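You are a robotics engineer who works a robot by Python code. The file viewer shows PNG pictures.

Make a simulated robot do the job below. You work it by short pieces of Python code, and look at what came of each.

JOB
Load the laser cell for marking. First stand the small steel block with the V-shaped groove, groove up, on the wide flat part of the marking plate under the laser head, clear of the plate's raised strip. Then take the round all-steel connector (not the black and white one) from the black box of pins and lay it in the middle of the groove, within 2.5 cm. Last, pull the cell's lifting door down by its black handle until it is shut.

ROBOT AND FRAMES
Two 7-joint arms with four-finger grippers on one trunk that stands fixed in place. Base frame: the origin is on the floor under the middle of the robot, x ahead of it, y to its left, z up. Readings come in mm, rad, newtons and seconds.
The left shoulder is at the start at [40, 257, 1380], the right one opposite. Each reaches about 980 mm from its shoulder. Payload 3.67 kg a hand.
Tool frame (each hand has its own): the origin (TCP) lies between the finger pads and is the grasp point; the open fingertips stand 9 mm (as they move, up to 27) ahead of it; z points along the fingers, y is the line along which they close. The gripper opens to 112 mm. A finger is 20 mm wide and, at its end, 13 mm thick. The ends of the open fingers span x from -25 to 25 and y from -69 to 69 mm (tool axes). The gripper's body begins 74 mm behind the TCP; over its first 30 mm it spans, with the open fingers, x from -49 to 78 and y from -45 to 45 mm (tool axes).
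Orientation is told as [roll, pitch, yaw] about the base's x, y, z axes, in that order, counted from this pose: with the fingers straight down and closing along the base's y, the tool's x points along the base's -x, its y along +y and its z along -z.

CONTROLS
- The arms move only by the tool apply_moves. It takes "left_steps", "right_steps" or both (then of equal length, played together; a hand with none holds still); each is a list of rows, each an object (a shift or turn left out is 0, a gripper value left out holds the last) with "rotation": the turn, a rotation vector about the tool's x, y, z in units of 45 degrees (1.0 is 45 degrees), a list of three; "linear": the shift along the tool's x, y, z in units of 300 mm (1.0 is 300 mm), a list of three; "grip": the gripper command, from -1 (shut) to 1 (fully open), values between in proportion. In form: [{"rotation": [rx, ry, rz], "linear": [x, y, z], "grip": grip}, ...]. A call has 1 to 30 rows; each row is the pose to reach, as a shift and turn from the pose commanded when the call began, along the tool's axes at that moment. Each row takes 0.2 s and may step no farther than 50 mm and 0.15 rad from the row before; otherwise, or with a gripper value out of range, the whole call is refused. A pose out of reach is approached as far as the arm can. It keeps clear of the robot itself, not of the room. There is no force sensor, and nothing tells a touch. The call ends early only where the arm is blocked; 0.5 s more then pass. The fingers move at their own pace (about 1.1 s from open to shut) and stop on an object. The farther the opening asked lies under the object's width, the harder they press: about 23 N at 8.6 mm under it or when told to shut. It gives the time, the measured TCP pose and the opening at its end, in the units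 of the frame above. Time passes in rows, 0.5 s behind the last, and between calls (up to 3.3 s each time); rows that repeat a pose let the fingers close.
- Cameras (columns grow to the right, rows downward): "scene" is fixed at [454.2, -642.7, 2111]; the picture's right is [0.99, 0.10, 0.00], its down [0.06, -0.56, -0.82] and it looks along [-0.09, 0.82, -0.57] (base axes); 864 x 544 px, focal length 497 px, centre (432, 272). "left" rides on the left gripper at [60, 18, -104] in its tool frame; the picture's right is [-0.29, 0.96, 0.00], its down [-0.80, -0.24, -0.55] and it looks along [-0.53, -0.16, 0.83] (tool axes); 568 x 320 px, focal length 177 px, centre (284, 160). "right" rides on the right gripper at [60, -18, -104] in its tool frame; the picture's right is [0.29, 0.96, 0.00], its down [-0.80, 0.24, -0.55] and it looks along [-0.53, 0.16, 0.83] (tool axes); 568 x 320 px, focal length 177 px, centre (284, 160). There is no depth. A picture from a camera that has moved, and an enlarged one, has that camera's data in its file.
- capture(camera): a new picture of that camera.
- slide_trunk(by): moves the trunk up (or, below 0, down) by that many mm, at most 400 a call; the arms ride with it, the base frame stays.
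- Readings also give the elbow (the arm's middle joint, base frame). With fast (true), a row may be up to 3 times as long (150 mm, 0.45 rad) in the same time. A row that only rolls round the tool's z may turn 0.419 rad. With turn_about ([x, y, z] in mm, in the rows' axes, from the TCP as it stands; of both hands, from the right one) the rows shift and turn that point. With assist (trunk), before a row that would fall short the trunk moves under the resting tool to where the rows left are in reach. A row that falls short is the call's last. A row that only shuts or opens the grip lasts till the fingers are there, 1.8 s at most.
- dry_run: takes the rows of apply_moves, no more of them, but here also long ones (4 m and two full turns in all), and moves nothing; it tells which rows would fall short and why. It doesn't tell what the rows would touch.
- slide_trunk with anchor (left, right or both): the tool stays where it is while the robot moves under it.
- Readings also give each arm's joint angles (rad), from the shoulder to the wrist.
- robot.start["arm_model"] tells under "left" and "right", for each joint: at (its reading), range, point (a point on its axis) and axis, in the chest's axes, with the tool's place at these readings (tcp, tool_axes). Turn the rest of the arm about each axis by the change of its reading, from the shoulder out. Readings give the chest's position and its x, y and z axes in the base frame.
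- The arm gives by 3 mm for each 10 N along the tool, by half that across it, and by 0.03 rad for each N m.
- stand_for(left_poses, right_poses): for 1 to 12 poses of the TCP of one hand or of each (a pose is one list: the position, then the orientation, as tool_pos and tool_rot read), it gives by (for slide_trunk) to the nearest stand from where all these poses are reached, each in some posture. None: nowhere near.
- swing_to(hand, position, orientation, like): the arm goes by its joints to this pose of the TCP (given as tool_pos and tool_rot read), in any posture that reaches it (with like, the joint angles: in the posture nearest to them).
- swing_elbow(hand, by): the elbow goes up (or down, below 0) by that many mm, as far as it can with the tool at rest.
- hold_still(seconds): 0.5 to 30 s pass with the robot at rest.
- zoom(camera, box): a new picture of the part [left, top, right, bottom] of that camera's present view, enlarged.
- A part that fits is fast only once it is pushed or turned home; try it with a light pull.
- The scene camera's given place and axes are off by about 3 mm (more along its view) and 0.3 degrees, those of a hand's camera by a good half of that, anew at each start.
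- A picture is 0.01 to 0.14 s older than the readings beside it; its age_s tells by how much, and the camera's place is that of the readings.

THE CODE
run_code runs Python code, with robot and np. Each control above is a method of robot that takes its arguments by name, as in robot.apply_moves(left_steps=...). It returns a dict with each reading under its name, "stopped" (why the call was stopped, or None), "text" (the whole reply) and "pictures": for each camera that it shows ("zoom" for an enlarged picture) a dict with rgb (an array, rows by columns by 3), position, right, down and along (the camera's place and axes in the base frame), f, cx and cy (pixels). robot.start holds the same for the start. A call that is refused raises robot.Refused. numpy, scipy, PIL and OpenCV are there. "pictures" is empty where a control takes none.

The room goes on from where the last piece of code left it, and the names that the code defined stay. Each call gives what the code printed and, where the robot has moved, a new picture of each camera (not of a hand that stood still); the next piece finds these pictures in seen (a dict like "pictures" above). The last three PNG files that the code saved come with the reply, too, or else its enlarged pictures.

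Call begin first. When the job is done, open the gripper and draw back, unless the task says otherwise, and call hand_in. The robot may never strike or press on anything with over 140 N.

Request:
begin()

```text
The code runs in /workdir/runs/start0.
time: 0.0
left_tool_pos: [577.4, 256.7, 1491.0]
left_tool_rot: [0.001, 0.001, 0.0]
left_grip_width: 112.0
left_joint angles: [2.145, 0.721, -1.585, 1.347, -1.21, 2.012, -2.436]
left_elbow: [280.1, 462.0, 1535.3]
right_tool_pos: [450.1, -256.7, 1494.1]
right_tool_rot: [0.001, -0.001, 0.001]
right_grip_width: 112.0
right_joint angles: [-0.185, 2.414, 0.679, 1.773, 2.459, -1.682, 0.639]
right_elbow: [116.1, -473.8, 1646.5]
trunk travel left (down, up): [-501.0, 13.0]
chest position: [4.9, 0.1, 1378.4]
chest axes: [[1.0, 0.0, -0.0042], [0.0, 1.0, 0.0], [0.0042, 0.0, 1.0]]
at 0 s; pictures: scene, right, left
```

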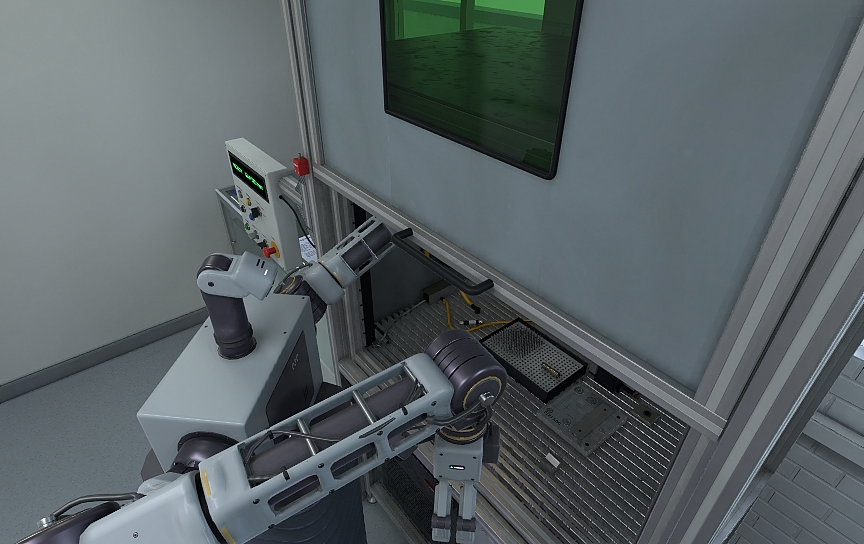

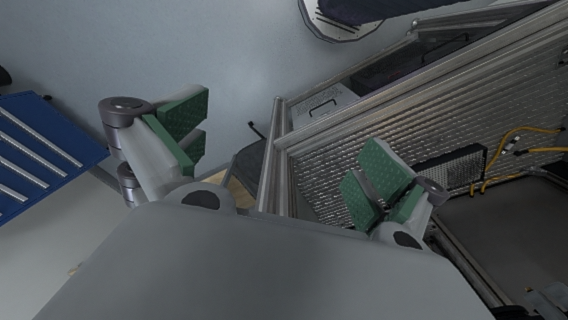

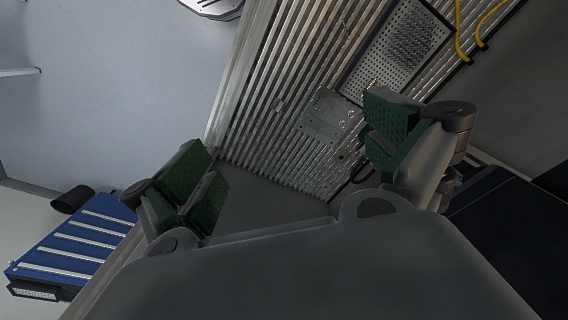

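```python
import json
print({k:v for k,v in robot.start.items() if k not in('pictures',)})
for c,p in robot.start['pictures'].items():
    print(c,{k:v for k,v in p.items() if k!='rgb'})
r=robot.zoom(camera='scene',box=[470,300,690,490])
r=robot.zoom(camera='scene',box=[330,170,600,340])
r=robot.zoom(camera='left',box=[250,0,470,200])
```

```text
{'stopped': None, 'text': 'time: 0.0\nleft_tool_pos: [577.4, 256.7, 1491.0]\nleft_tool_rot: [0.001, 0.001, 0.0]\nleft_grip_width: 112.0\nleft_joint angles: [2.145, 0.721, -1.585, 1.347, -1.21, 2.012, -2.436]\nleft_elbow: [280.1, 462.0, 1535.3]\nright_tool_pos: [450.1, -256.7, 1494.1]\nright_tool_rot: [0.001, -0.001, 0.001]\nright_grip_width: 112.0\nright_joint angles: [-0.185, 2.414, 0.679, 1.773, 2.459, -1.682, 0.639]\nright_elbow: [116.1, -473.8, 1646.5]\ntrunk travel left (down, up): [-501.0, 13.0]\nchest position: [4.9, 0.1, 1378.4]\nchest axes: [[1.0, 0.0, -0.0042], [0.0, 1.0, 0.0], [0.0042, 0.0, 1.0]]', 'time': 0.0, 'left_tool_pos': [577.4, 256.7, 1491.0], 'left_tool_rot': [0.001, 0.001, 0.0], 'left_grip_width': 112.0, 'left_joint angles': [2.145, 0.721, -1.585, 1.347, -1.21, 2.012, -2.436], 'left_elbow': [280.1, 462.0, 1535.3], 'right_tool_pos': [450.1, -256.7, 1494.1], 'right_tool_rot': [0.001, -0.001, 0.001], 'right_grip_width': 112.0, 'right_joint angles': [-0.185, 2.414, 0.679, 1.773, 2.459, -1.682, 0.639], 'right_elbow': [116.1, -473.8, 1646.5], 'trunk travel left (down, up)': [-501.0, 13.0], 'chest position': [4.9, 0.1, 1378.4], 'chest axes': [[1.0, 0.0, -0.0042], [0.0, 1.0, 0.0], [0.0042, 0.0, 1.0]], 'arm_model': {'left': {'at': [2.14536, 0.721, -1.58511, 1.3467, -1.21004, 2.01167, -2.43735], 'range': [[-1.15192, 2.96706], [-0.40143, 2.56563], [-2.56563, 2.56563], [0.03491, 2.51327], [-2.86234, 2.86234], [-2.00713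, 2.00713], [-3.00197, 3.00197]], 'point': [[34.3, 181.1, 1.1], [34.3, 256.6, 1.1], [100.6, 326.2, 44.4], [273.4, 464.3, 156.8], [376.9, 415.6, 222.4], [563.3, 256.5, 339.7], [563.7, 256.5, 284.7]], 'axis': [[0.0, -1.0, 0.0], [-0.547, 0.0, 0.8371], [-0.6288, -0.6602, -0.4108], [0.5391, 0.0107, -0.8422], [-0.6861, 0.5856, -0.4317], [0.6474, 0.7621, 0.0049], [-0.0074, -0.0001, 1.0]], 'slides': [False, False, False, False, False, False, False], 'tcp': [564.9, 256.6, 118.2], 'tool_axes': [[-1.0, 0.0, -0.0074], [0.0, 1.0, 0.0001], [0.0074, 0.0001, -1.0]]}, 'right': {'at': [-0.185, 2.41327, 0.67946, 1.77291, 2.45934, -1.68337, 0.63914], 'range': [[-1.15192, 2.96706], [-0.40143, 2.56563], [-2.56563, 2.56563], [0.03491, 2.51327], [-2.86234, 2.86234], [-2.00713, 2.00713], [-3.00197, 3.00197]], 'point': [[34.3, -181.1, 1.1], [34.3, -256.5, 1.1], [48.4, -326.7, 78.5], [108.6, -475.3, 267.9], [220.1, -417.6, 308.1], [436.5, -256.5, 340.3], [436.9, -256.5, 285.3]], 'axis': [[0.0, -1.0, 0.0], [-0.9837, 0.0, 0.1798], [0.1342, -0.6657, 0.7341], [-0.525, 0.5805, 0.6224], [0.7964, 0.593, 0.1187], [0.5967, -0.8024, 0.0047], [0.008, 0.0, -1.0]], 'slides': [False, False, False, False, False, False, False], 'tcp': [438.3, -256.4, 118.8], 'tool_axes': [[-1.0, -0.0003, -0.008], [-0.0003, 1.0, 0.0], [0.008, 0.0, -1.0]]}}}
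scene {'position': array([ 454.2, -642.7, 2111. ]), 'right': array([0.9946, 0.1037, 0.    ]), 'down': array([ 0.0586, -0.5621, -0.825 ]), 'along': array([-0.0856,  0.8205, -0.5651]), 'f': 496.6, 'cx': 432.0, 'cy': 272.0, 'age_s': 0.048}
right {'position': array([ 390.7, -274.8, 1597.9]), 'right': array([-2.877e-01,  9.577e-01,  9.000e-04]), 'down': array([0.7985, 0.2393, 0.5524]), 'along': array([ 0.5288,  0.1596, -0.8336]), 'f': 176.6, 'cx': 284.0, 'cy': 160.0, 'age_s': 0.021}
left {'position': array([ 518.1,  275.7, 1596.1]), 'right': array([0.2871, 0.9579, 0.0011]), 'down': array([ 0.7981, -0.2398,  0.5528]), 'along': array([ 0.5298, -0.1579, -0.8333]), 'f': 176.6, 'cx': 284.0, 'cy': 160.0, 'age_s': 0.042}
at 0 s; pictures: 002_zoom.png, 003_zoom.png, 004_zoom.png
```

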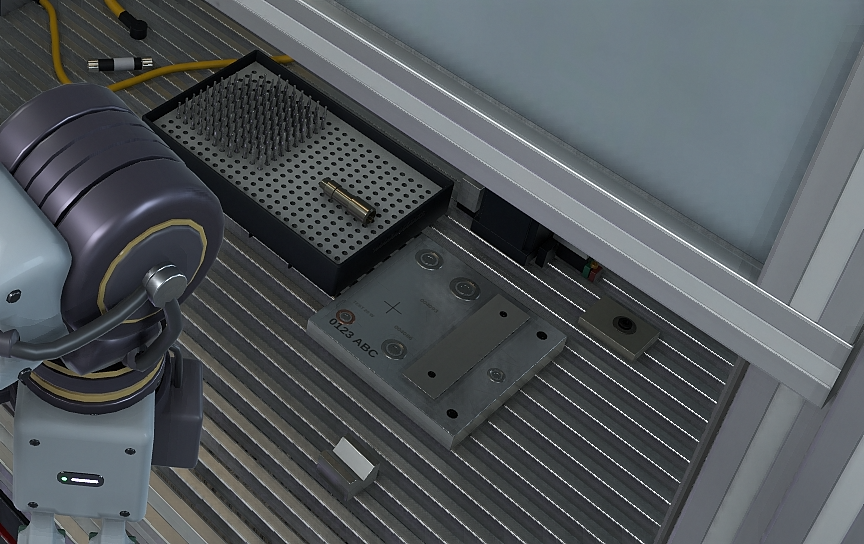

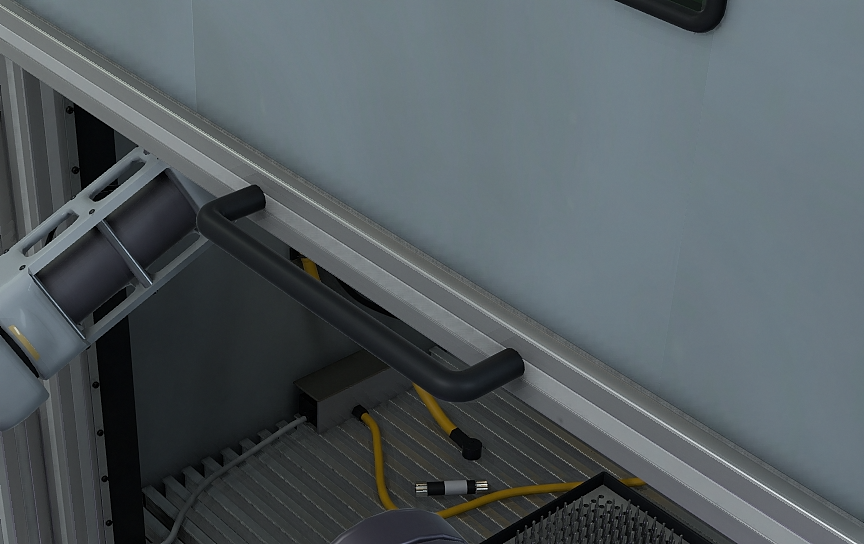

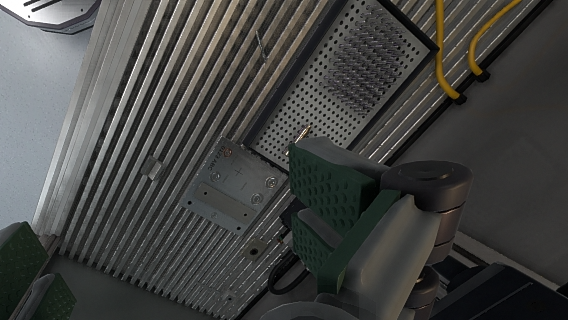

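```python
import numpy as np, cv2
from PIL import Image
from scipy.spatial.transform import Rotation as Rot
np.set_printoptions(precision=3,suppress=True,linewidth=160)
def ray(p,u,v):
    d=np.array(p['along'])+np.array(p['right'])*(u-p['cx'])/p['f']+np.array(p['down'])*(v-p['cy'])/p['f']
    return np.array(p['position'],float),d/np.linalg.norm(d)
def proj(p,X):
    d=np.array(X,float)-p['position']
    z=d@p['along']
    return np.stack([p['cx']+p['f']*(d@p['right'])/z,p['cy']+p['f']*(d@p['down'])/z],-1)
def tri(*obs):
    A=np.zeros((3,3));b=np.zeros(3);rs=[]
    for p,u,v in obs:
        o,d=ray(p,u,v);M=np.eye(3)-np.outer(d,d);A+=M;b+=M@o;rs.append((o,M))
    X=np.linalg.solve(A,b)
    return X,[round(float(np.linalg.norm(M@(X-o))),1) for o,M in rs]
def onz(p,u,v,z):
    o,d=ray(p,u,v);return o+d*(z-o[2])/d[2]
def zoom(cam,box):
    return robot.zoom(camera=cam,box=box)['pictures']['zoom']
S0=robot.start['pictures']['scene'];L0=robot.start['pictures']['left'];R0=robot.start['pictures']['right']
zs=zoom('scene',[510,350,660,480])
zl=zoom('left',[270,70,400,170])
print({k:v for k,v in zs.items() if k!='rgb'},zs['rgb'].shape)
print({k:v for k,v in zl.items() if k!='rgb'},zl['rgb'].shape)
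```

```text
{'position': array([ 454.2, -642.7, 2111. ]), 'right': array([0.995, 0.104, 0.   ]), 'down': array([ 0.059, -0.562, -0.825]), 'along': array([-0.086,  0.821, -0.565]), 'f': 2078.0, 'cx': -208.2, 'cy': -326.4, 'age_s': 0.048} (544, 864, 3)
{'position': array([ 518.1,  275.7, 1596.1]), 'right': array([0.287, 0.958, 0.001]), 'down': array([ 0.798, -0.24 ,  0.553]), 'along': array([ 0.53 , -0.158, -0.833]), 'f': 565.1, 'cx': 120.8, 'cy': 288.0, 'age_s': 0.042} (320, 568, 3)
at 0 s; pictures: 005_zoom.png, 006_zoom.png
```

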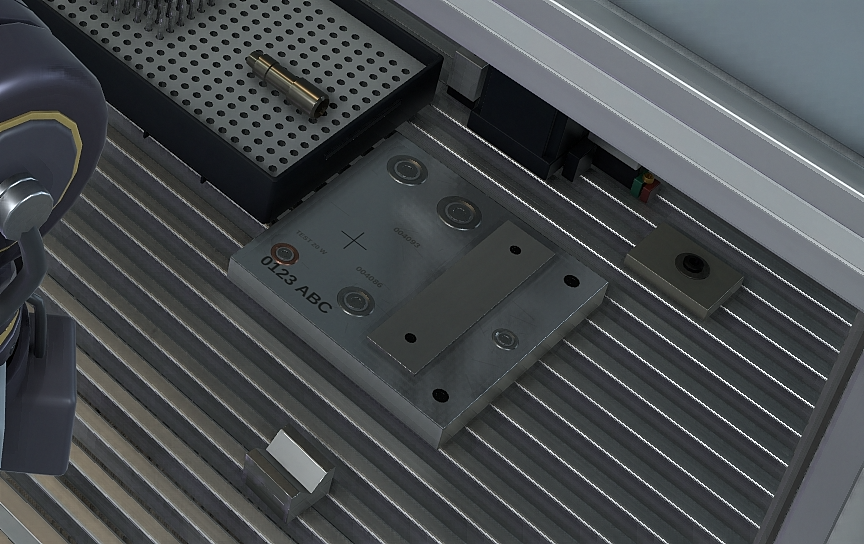

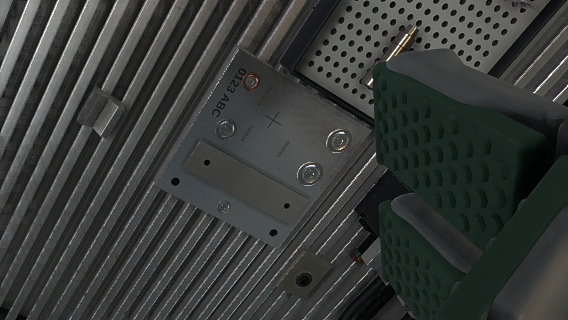

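```python
F={'cross':((353,241),(274,121)),'red':((285,254),(251,81)),'b1':((407,169),(339,141)),'b2':((459,212),(310,173)),'b3':((356,299),(226,129)),'b4':((505,339),(224,207)),
'h1':((515,250),(287,206)),'h2':((410,338),(206,162)),'h3':((440,396),(175,181)),'h4':((571,281),(273,232)),'blk':((290,470),(101,110)),'clamp':((692,264),(304,279)),'conn_tip':((250,57),(415,30)),
'pc1':((230,257),(239,48)),'pc2':((444,428),(153,181)),'pc3':((608,282),(277,248))}
P={}
for k,(a,b) in F.items():
    X,e=tri((zs,*a),(zl,*b));P[k]=X;print(k,X,e)
```

```text
cross [754.843 387.396 943.177] [6.5, 6.5]
red [704.456 370.017 942.359] [5.1, 5.1]
b1 [799.992 456.196 947.32 ] [5.4, 5.4]
b2 [831.462 419.637 946.057] [4.9, 4.9]
b3 [748.685 332.629 946.049] [5.0, 5.0]
b4 [845.824 311.087 945.074] [5.6, 5.6]
h1 [864.87  386.246 949.365] [5.6, 5.6]
h2 [780.541 301.915 948.104] [4.9, 4.9]
h3 [795.167 260.547 943.679] [5.1, 5.1]
h4 [899.017 364.784 946.349] [4.9, 4.9]
blk [691.37  199.365 934.015] [3.0, 3.0]
clamp [989.652 396.166 938.255] [4.5, 4.5]
conn_tip [690.286 530.888 976.273] [7.5, 7.5]
pc1 [666.144 363.511 941.756] [5.6, 5.6]
pc2 [791.145 235.098 942.712] [2.0, 2.0]
pc3 [924.132 366.305 946.734] [4.8, 4.8]
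at 0 s; pictures: none, as the robot has not moved
```

```python
A=np.array([1,1,0])/2**.5; B=np.array([-1,1,0])/2**.5; Z=np.array([0,0,1.])
def cell(X): X=np.array(X,float); return np.array([X@A,X@B,X[2]])
def base(a,b,z): return a*A+b*B+z*Z
def ona(p,u,v,a):
    o,d=ray(p,u,v);return o+d*(a-o@A)/(d@A)
for k in P: print(k,cell(P[k]))
def save(p,name,s=2):
    im=Image.fromarray(p['rgb']);im=im.resize((int(im.width*s),int(im.height*s)),Image.LANCZOS);im.save(name)
save(S0,'s.png',2);save(R0,'r.png',3);save(L0,'l.png',3)
```

```text
cross [ 807.684 -259.824  943.177]
red [ 759.767 -236.484  942.359]
b1 [ 888.259 -243.1    947.32 ]
b2 [ 884.66  -291.204  946.057]
b3 [ 764.605 -294.196  946.049]
b4 [ 818.06  -378.116  945.074]
h1 [ 884.672 -338.438  949.365]
h2 [ 765.412 -338.439  948.104]
h3 [ 746.502 -378.034  943.679]
h4 [ 893.642 -377.76   946.349]
blk [ 629.845 -347.9    934.015]
clamp [ 979.921 -419.658  938.255]
conn_tip [ 863.5   -112.712  976.273]
pc1 [ 728.077 -213.994  941.756]
pc2 [ 725.663 -393.185  942.712]
pc3 [ 912.477 -394.444  946.734]
at 0 s; pictures: s.png, r.png, l.png
```

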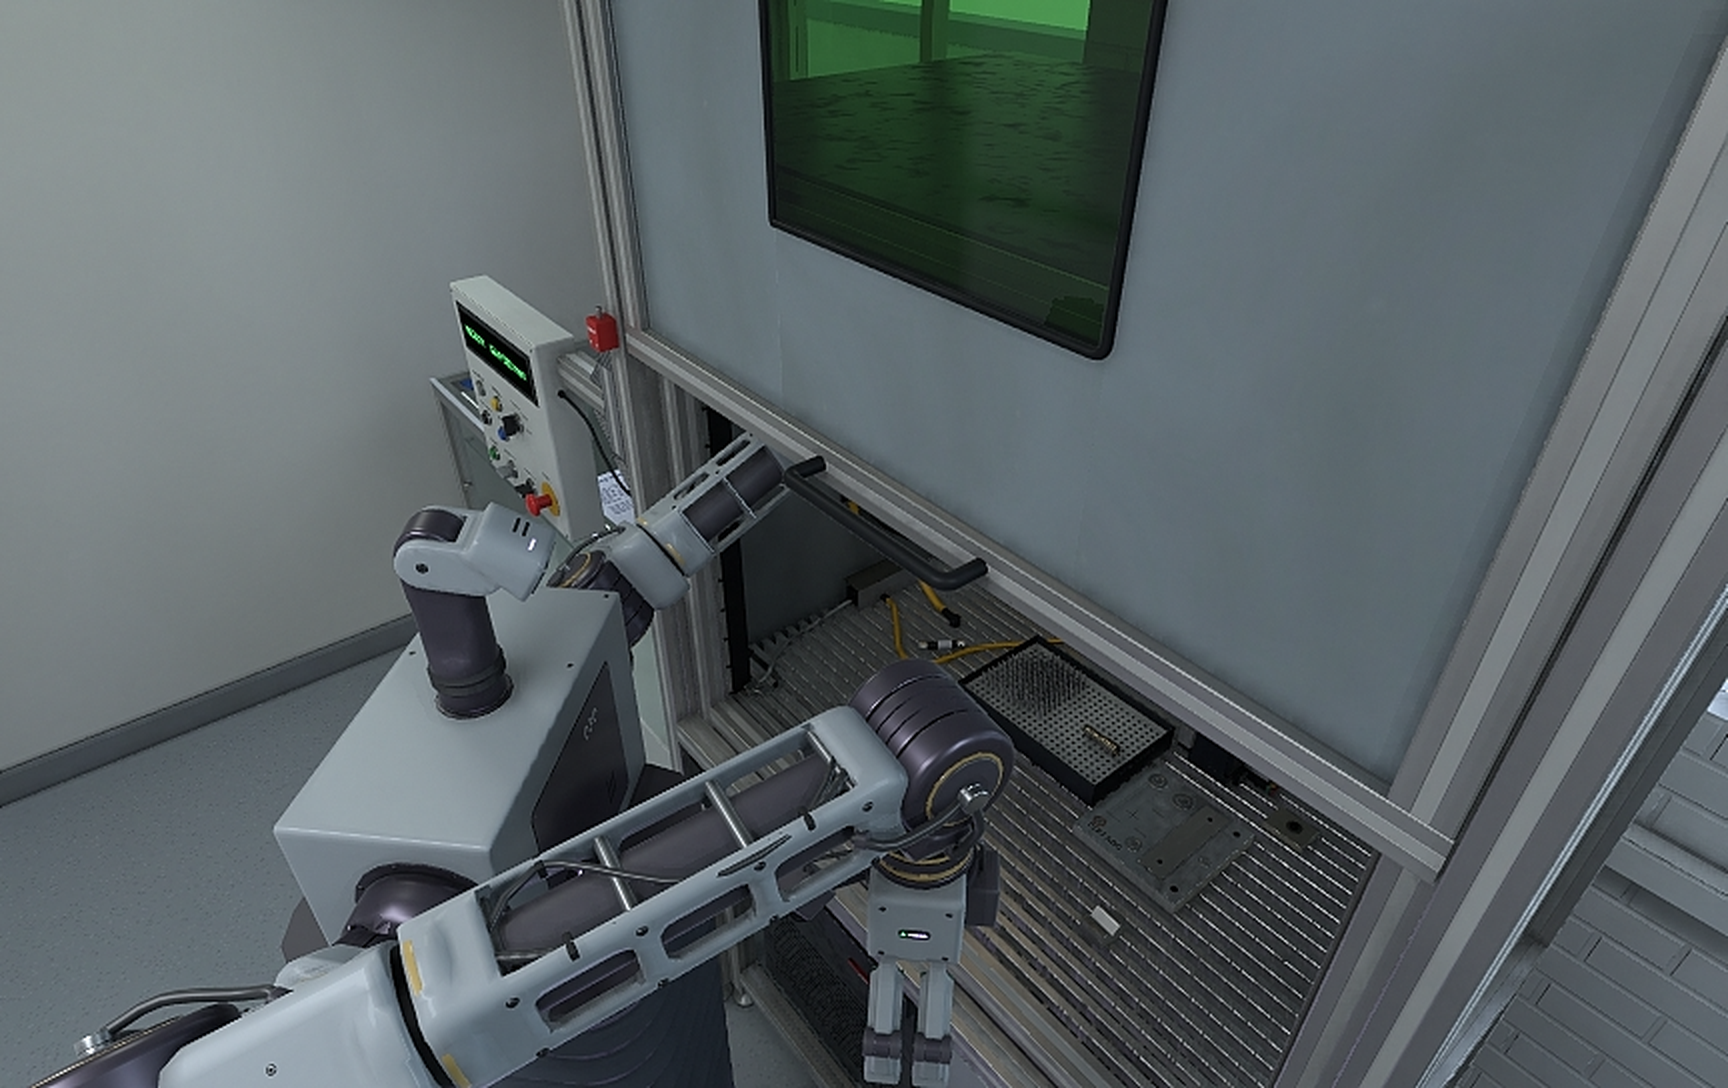

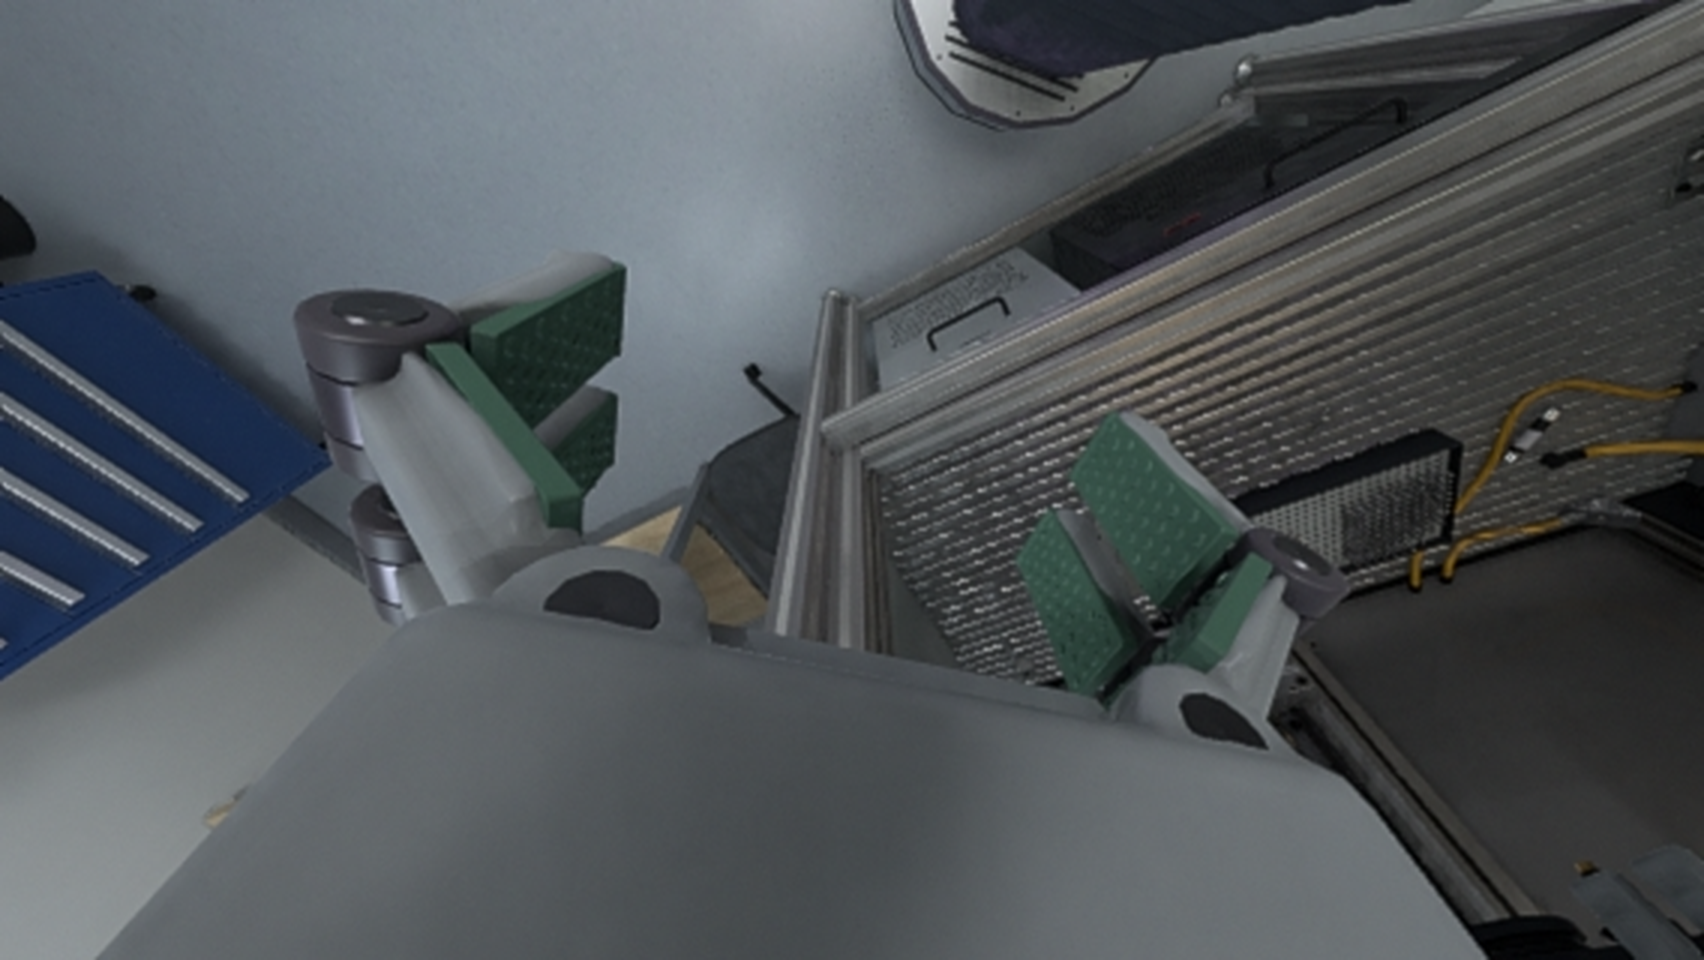

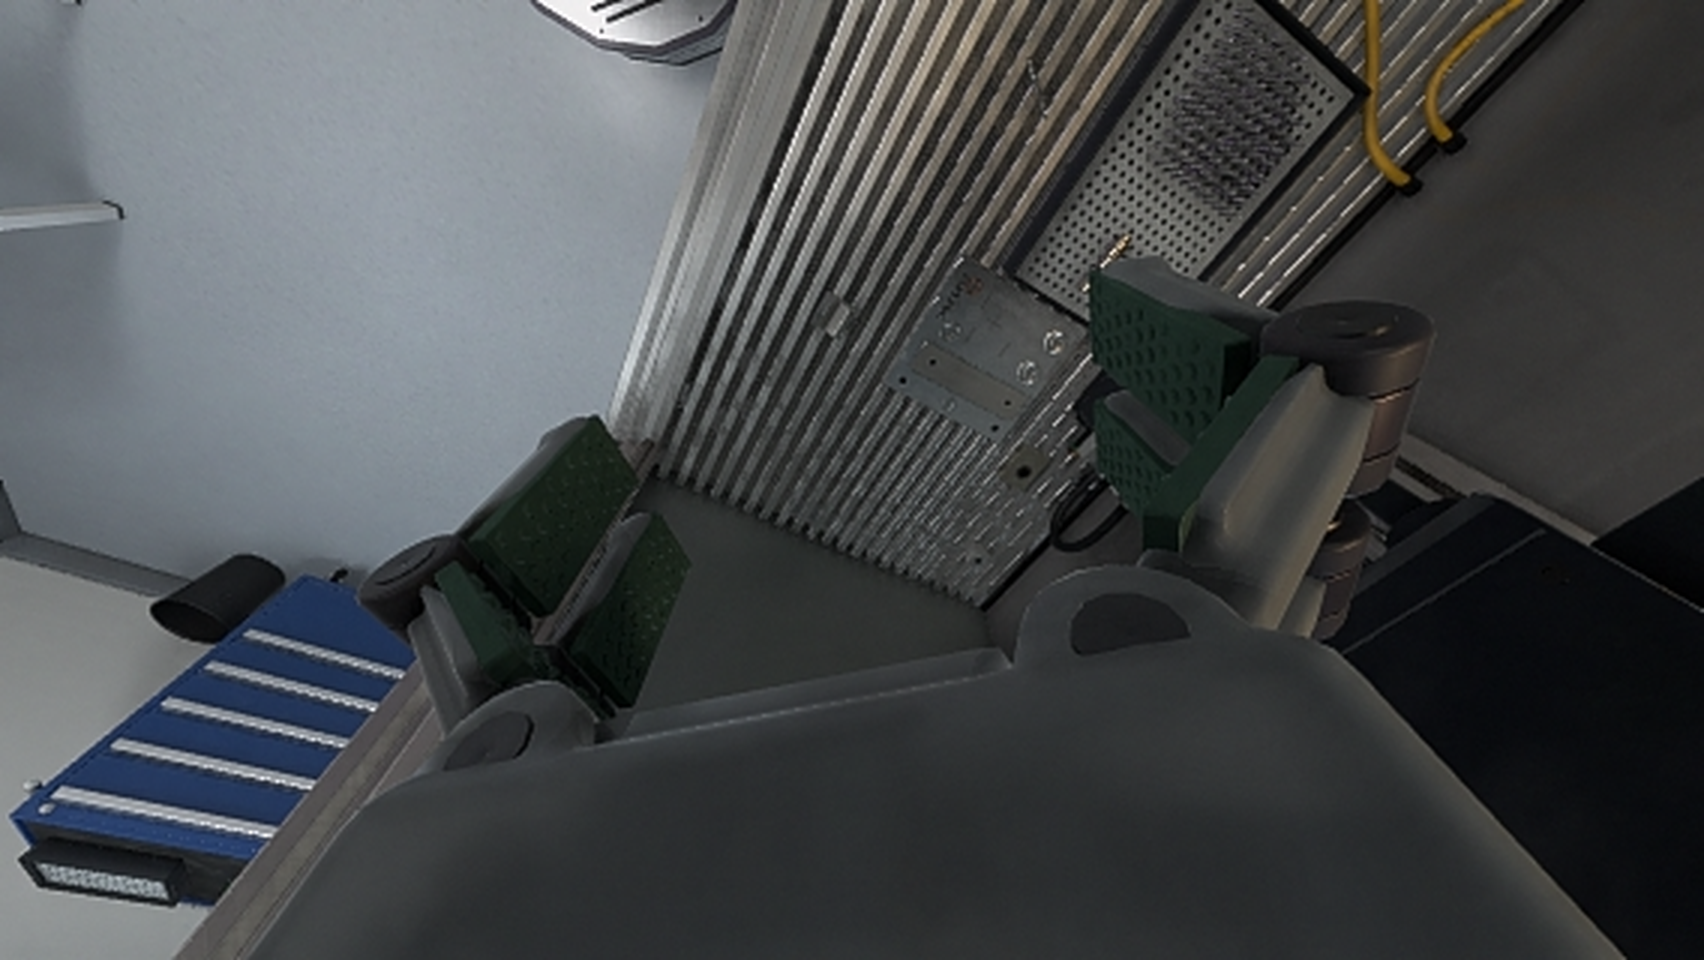

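```python
st=robot.start
ch=np.array(st['chest position']);CA=np.array(st['chest axes']).T
for side in('left','right'):
  for pt in st['arm_model'][side]['point']+[st['arm_model'][side]['tcp']]:
    X=ch+CA@np.array(pt);print(side,X,cell(X),proj(S0,X)*2)
print('front edge L',[cell(onz(L0,u/3,v/3,920)) for u,v in[(610,410),(738,0),(690,400),(830,30),(985,607),(660,475),(1410,190)]])
print('front edge R',[cell(onz(R0,u/3,v/3,920)) for u,v in[(825,425),(1690,5),(875,475),(1445,430)]])
print('scene',[cell(onz(S0,u/2,v/2,920)) for u,v in[(678,728),(712,710),(750,690),(1255,1070),(1370,850)]])
for a in(350,400,450):
  print(a,[cell(ona(S0,u/2,v/2,a)) for u,v in[(625,345),(1437,878),(1450,845),(820,465),(982,568)]])
```

```text
left [  39.205  181.2   1379.356] [ 155.85   100.406 1379.356] [575.027 646.564]
left [  39.205  256.7   1379.356] [ 209.236  153.792 1379.356] [596.661 605.7  ]
left [ 105.686  326.3   1422.377] [ 305.461  155.997 1422.377] [662.629 546.467]
left [ 278.959  464.4   1534.052] [ 525.634  131.127 1534.052] [816.71  419.523]
left [ 382.734  415.7   1599.217] [ 564.578   23.31  1599.217] [897.008 393.03 ]
left [ 569.627  256.6   1715.734] [ 584.231 -221.343 1715.734] [1081.211  363.769]
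left [ 569.796  256.6   1660.732] [ 584.35  -221.463 1660.732] [1074.512  415.353]
left [ 570.296  256.7   1494.227] [ 584.775 -221.746 1494.227] [1056.575  553.307]
right [  39.205 -181.    1379.356] [-100.264 -155.708 1379.356] [426.219 927.657]
right [  39.205 -256.4   1379.356] [-153.58  -209.024 1379.356] [ 380.72  1013.604]
right [  53.63  -326.6   1456.697] [-193.019 -268.863 1456.697] [ 316.602 1051.004]
right [ 114.625 -475.2   1645.844] [-254.965 -417.069 1645.844] [ 122.915 1167.878]
right [ 226.294 -417.5   1685.576] [-135.203 -455.231 1685.576] [ 409.89  1015.337]
right [ 442.829 -256.4   1716.867] [ 131.825 -494.43  1716.867] [916.814 741.213]
right [ 442.998 -256.4   1661.865] [ 131.945 -494.549 1661.865] [914.236 809.341]
right [ 443.699 -256.3   1495.359] [ 132.511 -494.974 1495.359] [908.191 976.718]
front edge L [array([ 418.67 , -623.187,  920.   ]), array([ 417.341, -132.601,  920.   ]), array([ 512.773, -555.116,  920.   ]), array([ 504.791, -110.486,  920.   ]), array([1119.746, -695.606,  920.   ]), array([ 513.114, -696.257,  920.   ]), array([1141.686,   75.876,  920.   ])]
front edge R [array([ 375.977, -672.121,  920.   ]), array([377.232, 288.484, 920.   ]), array([ 486.39 , -647.658,  920.   ]), array([808.178, 113.235, 920.   ])]
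scene [array([378.08, 348.08, 920.  ]), array([444.929, 348.92 , 920.   ]), array([522.924, 349.652, 920.   ]), array([ 623.651, -585.134,  920.   ]), array([1037.855, -507.351,  920.   ])]
350 [array([ 350.   ,  277.097, 1632.858]), array([ 350.   , -701.72 , 1630.809]), array([ 350.   , -700.068, 1658.176]), array([ 350.   , -113.573, 1640.968]), array([ 350.   , -330.833, 1642.355])]
400 [array([ 400.   ,  386.009, 1583.391]), array([ 400.   , -694.074, 1581.129]), array([ 400.   , -692.251, 1611.328]), array([ 400.   ,  -45.079, 1592.339]), array([ 400.   , -284.816, 1593.87 ])]
450 [array([ 450.   ,  494.921, 1533.924]), array([ 450.   , -686.428, 1531.45 ]), array([ 450.   , -684.434, 1564.48 ]), array([ 450.   ,   23.415, 1543.711]), array([ 450.   , -238.799, 1545.386])]
at 0 s; pictures: none, as the robot has not moved
```

```python
RD=np.diag([-1.,1,-1])
def rpy2R(r): return Rot.from_euler('xyz',r).as_matrix()@RD
def R2rpy(R): return Rot.from_matrix(R@RD).as_euler('xyz')
last=dict(robot.start)
def upd(r):
    for k,v in r.items():
        if k not in('pictures',): last[k]=v
    return r
def pose(h): return np.array(last[h+'_tool_pos'],float),rpy2R(last[h+'_tool_rot'])
def show(h=None):
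    for s in ([h] if h else['left','right']):
        p,R=pose(s)
        print(s,'cell',cell(p),'rpy',np.degrees(last[s+'_tool_rot']),'w',last[s+'_grip_width'],'elbow',cell(last[s+'_elbow']),'q',last[s+'_joint angles'])
    print('chest',last['chest position'],'stopped',last.get('stopped'))
def path(p0,R0,wps,step=35,astep=0.11):
    out=[];p,R=p0,R0
    for pt,Rt in wps:
        pt=p if pt is None else np.array(pt,float);Rt=R if Rt is None else Rt
        rv=Rot.from_matrix(R.T@Rt).as_rotvec()
        n=max(1,int(np.ceil(max(np.linalg.norm(pt-p)/step,np.linalg.norm(rv)/astep))))
        for i in range(1,n+1): out.append((p+(pt-p)*i/n,R@Rot.from_rotvec(rv*i/n).as_matrix()))
        p,R=pt,Rt
    return out
def rows(p0,R0,ps,grip=None):
    o=[]
    for p,R in ps:
        d={'linear':list(map(float,R0.T@(p-p0)/300)),'rotation':list(map(float,Rot.from_matrix(R0.T@R).as_rotvec()/(np.pi/4)))}
        if grip is not None:d['grip']=float(grip)
        o.append(d)
    return o
def dry(h,wps,step=50,astep=0.15):
    p0,R0=pose(h);ps=path(p0,R0,wps,step,astep)
    if len(ps)>30: ps=[ps[int(i)] for i in np.linspace(0,len(ps)-1,30)]
    r=robot.dry_run(**{h+'_steps':rows(p0,R0,ps)});print(r['text']);return r
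def move(h,wps,step=35,astep=0.11,grip=None,quiet=False,**kw):
    p0,R0=pose(h);ps=path(p0,R0,wps,step,astep)
    while ps:
        c,ps=ps[:30],ps[30:]
        r=upd(robot.apply_moves(**{h+'_steps':rows(p0,R0,c,grip)},**kw))
        if r['stopped']: print('STOP',r['text']);break
        p0,R0=c[-1]
    if not quiet:
        show(h);print('err',pose(h)[0]-p0)
    return r
def grip(h,g,n=1):
    r=upd(robot.apply_moves(**{h+'_steps':[{'grip':float(g)}]*n}));print(h,'width',r[h+'_grip_width'],r['stopped']);return r
def trunk(by,**kw):
    r=upd(robot.slide_trunk(by=by,**kw));show();return r
def cap(c): return robot.capture(camera=c)['pictures'][c]
def ori(roll,pitch,yaw): return rpy2R(np.radians([roll,pitch,yaw]))
dry('right',[(base(180,-480,1300),ori(0,-55,35))])
```

```text
right hand would fall short: row 8 (row 8: joint 4 at its end (1 is at the shoulder); short by 16.0 mm and 0.087 rad; the last pose is in reach with the trunk moved by -50.0 mm; with assist the robot looks for a place from which the rows are in reach)
at 0 s; pictures: scene
```

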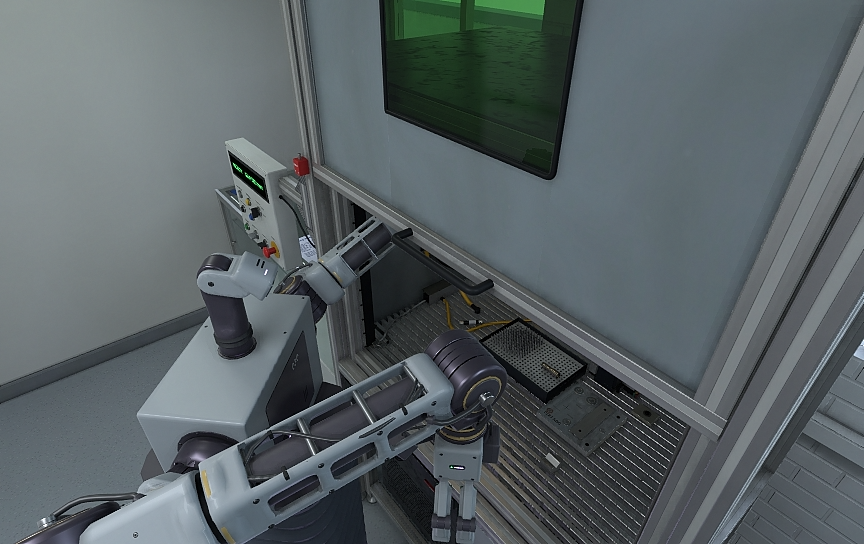

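```python
w=[(base(260,-510,1350),ori(0,-62,45))]
r=dry('right',w)
if 'short' not in r['text']:
    move('right',w)
    p=cap('right');R1=p
    Image.fromarray(p['rgb'][::-1,::-1]).resize((1704,960),Image.LANCZOS).save('r.png')
```

```text
every row is in reach
right cell [ 260.357 -513.501 1348.4  ] rpy [ -0.229 -61.937  44.92 ] w 112.0 elbow [-340.118 -496.955 1465.7  ] q [-0.443, 1.829, 0.599, 2.285, 1.717, -0.443, 0.131]
chest [6.6, -0.7, 1380.2] stopped None
err [ 2.728 -2.223 -1.6  ]
at 3 s; pictures: scene, right, r.png
```

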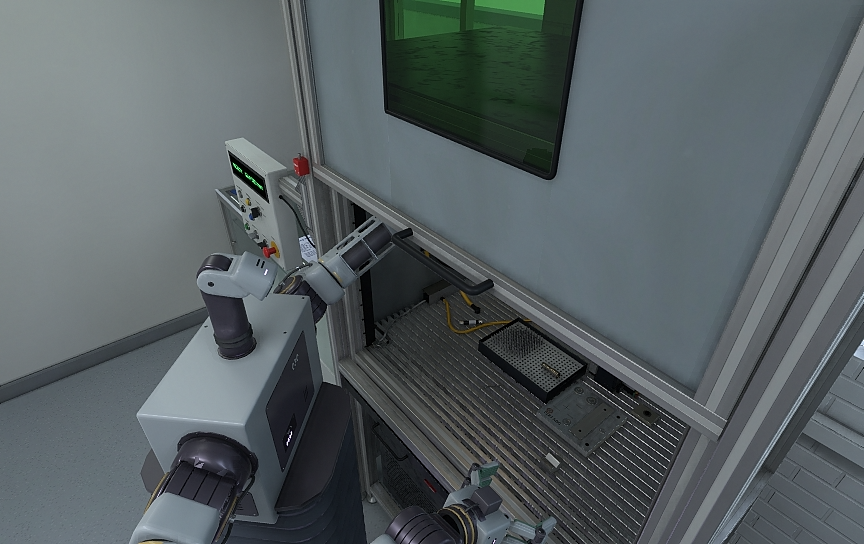

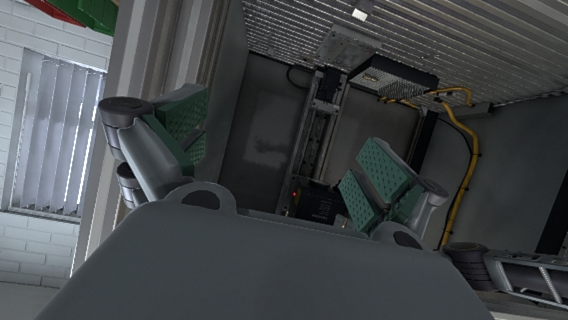

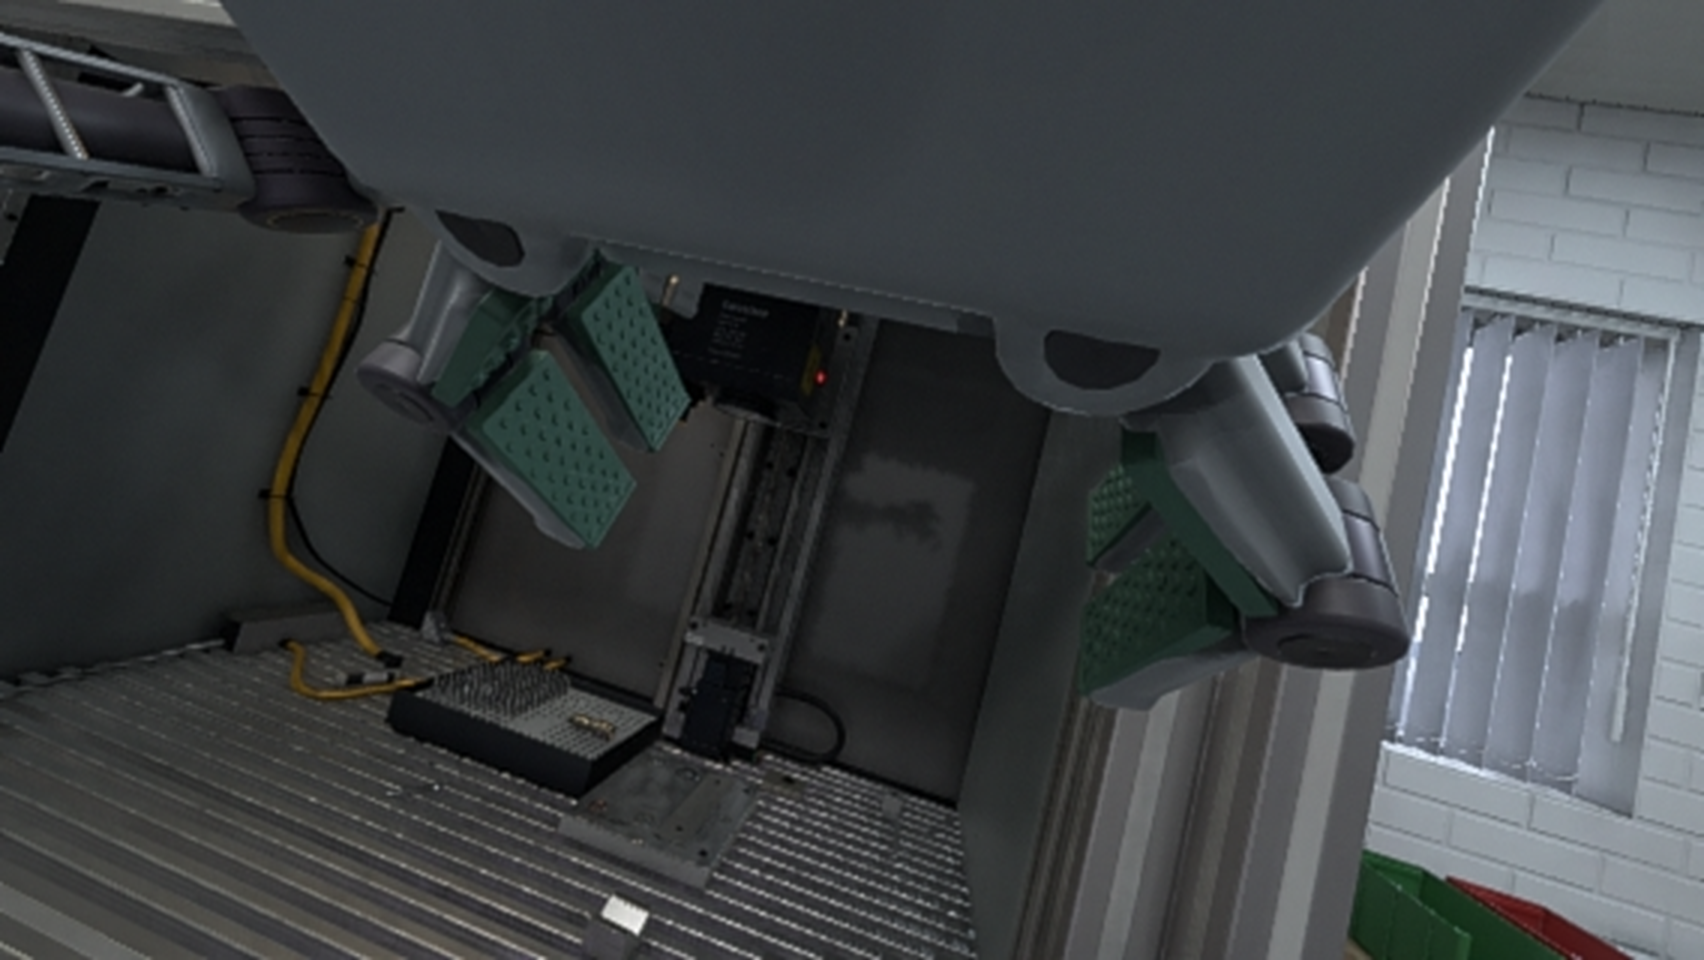

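```python
def flip(p):
    q=dict(p);q['rgb']=np.ascontiguousarray(p['rgb'][::-1,::-1]);h,w=p['rgb'].shape[:2]
    q['right']=-np.array(p['right']);q['down']=-np.array(p['down']);q['cx']=w-p['cx'];q['cy']=h-p['cy'];return q
def up(p,s):
    q=dict(p);im=Image.fromarray(p['rgb']);q['rgb']=np.array(im.resize((int(im.width*s),int(im.height*s)),Image.LANCZOS))
    q['f']=p['f']*s;q['cx']=p['cx']*s;q['cy']=p['cy']*s;return q
def sv(p,name,gamma=1.0):
    a=p['rgb'].astype(float)/255
    Image.fromarray((a**gamma*255).astype(np.uint8)).save(name);return p
R1f=up(flip(R1),3)
for a in(740,800,860):print([cell(ona(R1f,u,v,a)) for u,v in[(745,415),(690,378),(800,392),(705,285)]])
zr1=sv(up(flip(zoom('right',[260,130,400,240])),2),'z1.png',0.6)
move('right',[(base(260,-510,1400),ori(0,-85,55))])
R2=sv(up(flip(cap('right')),3),'r.png',0.7)
```

```text
[array([ 740.   , -291.198, 1435.285]), array([ 740.   , -209.944, 1463.95 ]), array([ 740.   , -349.459, 1477.54 ]), array([ 740.   , -194.167, 1582.9  ])]
[array([ 800.   , -267.254, 1444.345]), array([ 800.   , -177.891, 1475.872]), array([ 800.   , -331.331, 1490.817]), array([ 800.   , -160.54 , 1606.692])]
[array([ 860.   , -243.311, 1453.406]), array([ 860.   , -145.839, 1487.793]), array([ 860.   , -313.202, 1504.095]), array([ 860.   , -126.912, 1630.485])]
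right cell [ 260.427 -506.218 1402.9  ] rpy [  3.209 -84.855  51.967] w 112.0 elbow [-359.281 -496.177 1405.6  ] q [-0.874, 1.662, 0.981, 2.25, 2.693, -0.244, -1.014]
chest [6.3, -0.9, 1380.2] stopped None
err [-2.372  2.977  2.9  ]
at 5 s; pictures: scene, right, z1.png, r.png
```

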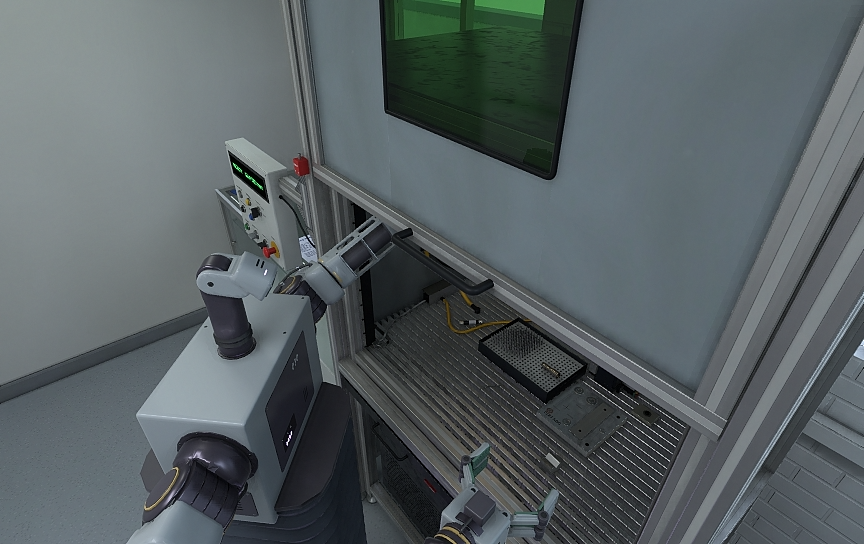

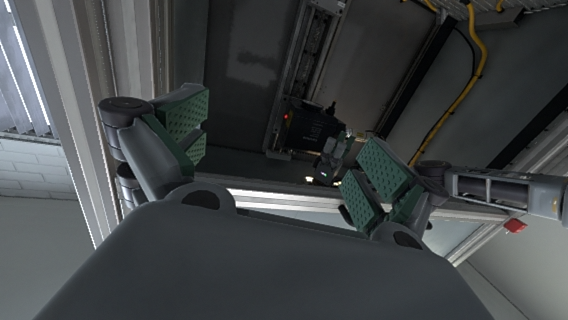

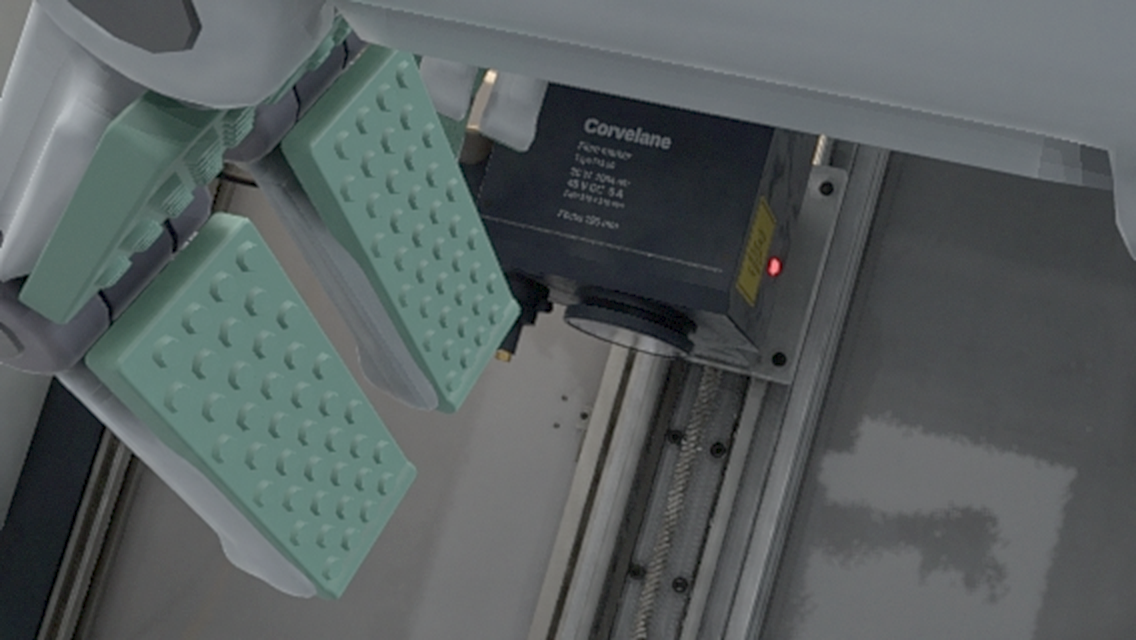

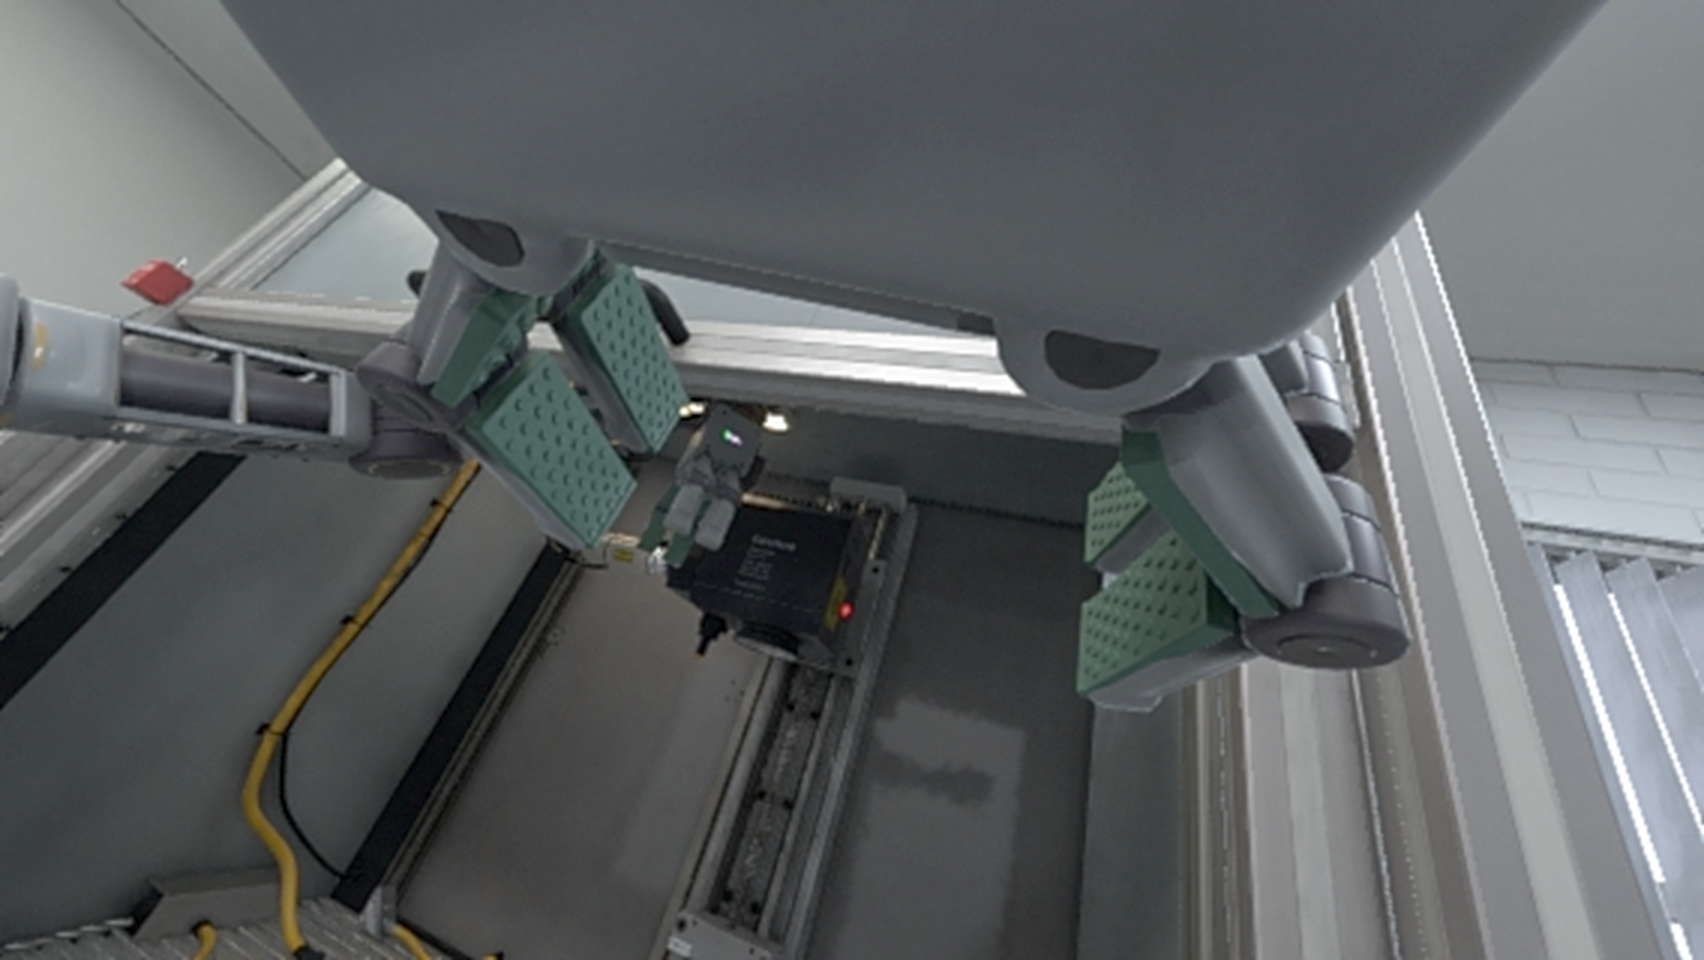

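```python
X,e=tri((R2,680,335),(S0,982/2,568/2));print('handle mount R',cell(X),e)
X,e=tri((R2,158,283),(S0,603/2,331/2));print('red switch',cell(X),e)
cmd={'right':(base(260,-510,1400),ori(0,-85,55)),'left':pose('left')}
def settle(t=0.5): return upd(robot.hold_still(seconds=t))
def sync(h): settle(); cmd[h]=pose(h)
def dry(h,wps,step=50,astep=0.15):
    p0,R0=cmd[h];ps=path(p0,R0,wps,step,astep)
    if len(ps)>30: ps=[ps[int(i)] for i in np.linspace(0,len(ps)-1,30)]
    r=robot.dry_run(**{h+'_steps':rows(p0,R0,ps)});print(r['text']);return 'every row is in reach' in r['text']
def move(h,wps,step=30,astep=0.1,grip=None,quiet=False,hold=2,**kw):
    p0,R0=cmd[h];ps=path(p0,R0,wps,step,astep);ps+= [ps[-1]]*hold
    ok=True
    while ps:
        c,ps=ps[:30],ps[30:]
        r=upd(robot.apply_moves(**{h+'_steps':rows(p0,R0,c,grip)},**kw))
        if r['stopped']: print('STOP',r['text']);sync(h);ok=False;break
        p0,R0=c[-1];cmd[h]=(p0,R0)
    if not quiet:
        show(h);p,R=pose(h);print('err cell',cell(p-p0),np.degrees(Rot.from_matrix(R0.T@R).as_rotvec()))
    return ok
def trunk(by,anchor=None):
    z0=last['chest position'][2]
    r=upd(robot.slide_trunk(by=by,**({'anchor':anchor} if anchor else {})));print(r['stopped']);settle()
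    for h in cmd: cmd[h]=pose(h)
    show();return r
settle();show()
trunk(-230)
```

```text
handle mount R [ 405.014 -281.554 1589.729] [1.0, 1.0]
red switch [ 389.695  423.683 1594.075] [0.9, 0.9]
left cell [ 589.727 -227.83  1492.   ] rpy [0.057 0.057 0.   ] w 112.0 elbow [ 528.633  133.36  1537.1  ] q [2.145, 0.723, -1.585, 1.349, -1.21, 2.011, -2.436]
right cell [ 260.64 -506.43 1402.6 ] rpy [  3.495 -84.912  51.681] w 112.0 elbow [-359.281 -496.177 1405.6  ] q [-0.876, 1.662, 0.981, 2.25, 2.693, -0.246, -1.016]
chest [6.4, -0.8, 1380.1] stopped None
None
left cell [ 589.161 -227.688 1261.1  ] rpy [0.057 0.057 0.   ] w 112.0 elbow [ 526.724  132.865 1305.8  ] q [2.147, 0.719, -1.588, 1.344, -1.21, 2.011, -2.44]
right cell [ 259.791 -505.157 1173.4  ] rpy [  3.552 -84.855  51.509] w 112.0 elbow [-359.281 -496.743 1174.   ] q [-0.89, 1.662, 0.993, 2.248, 2.691, -0.246, -1.016]
chest [5.5, -0.8, 1151.0] stopped None
at 10 s; pictures: scene, right, left
```

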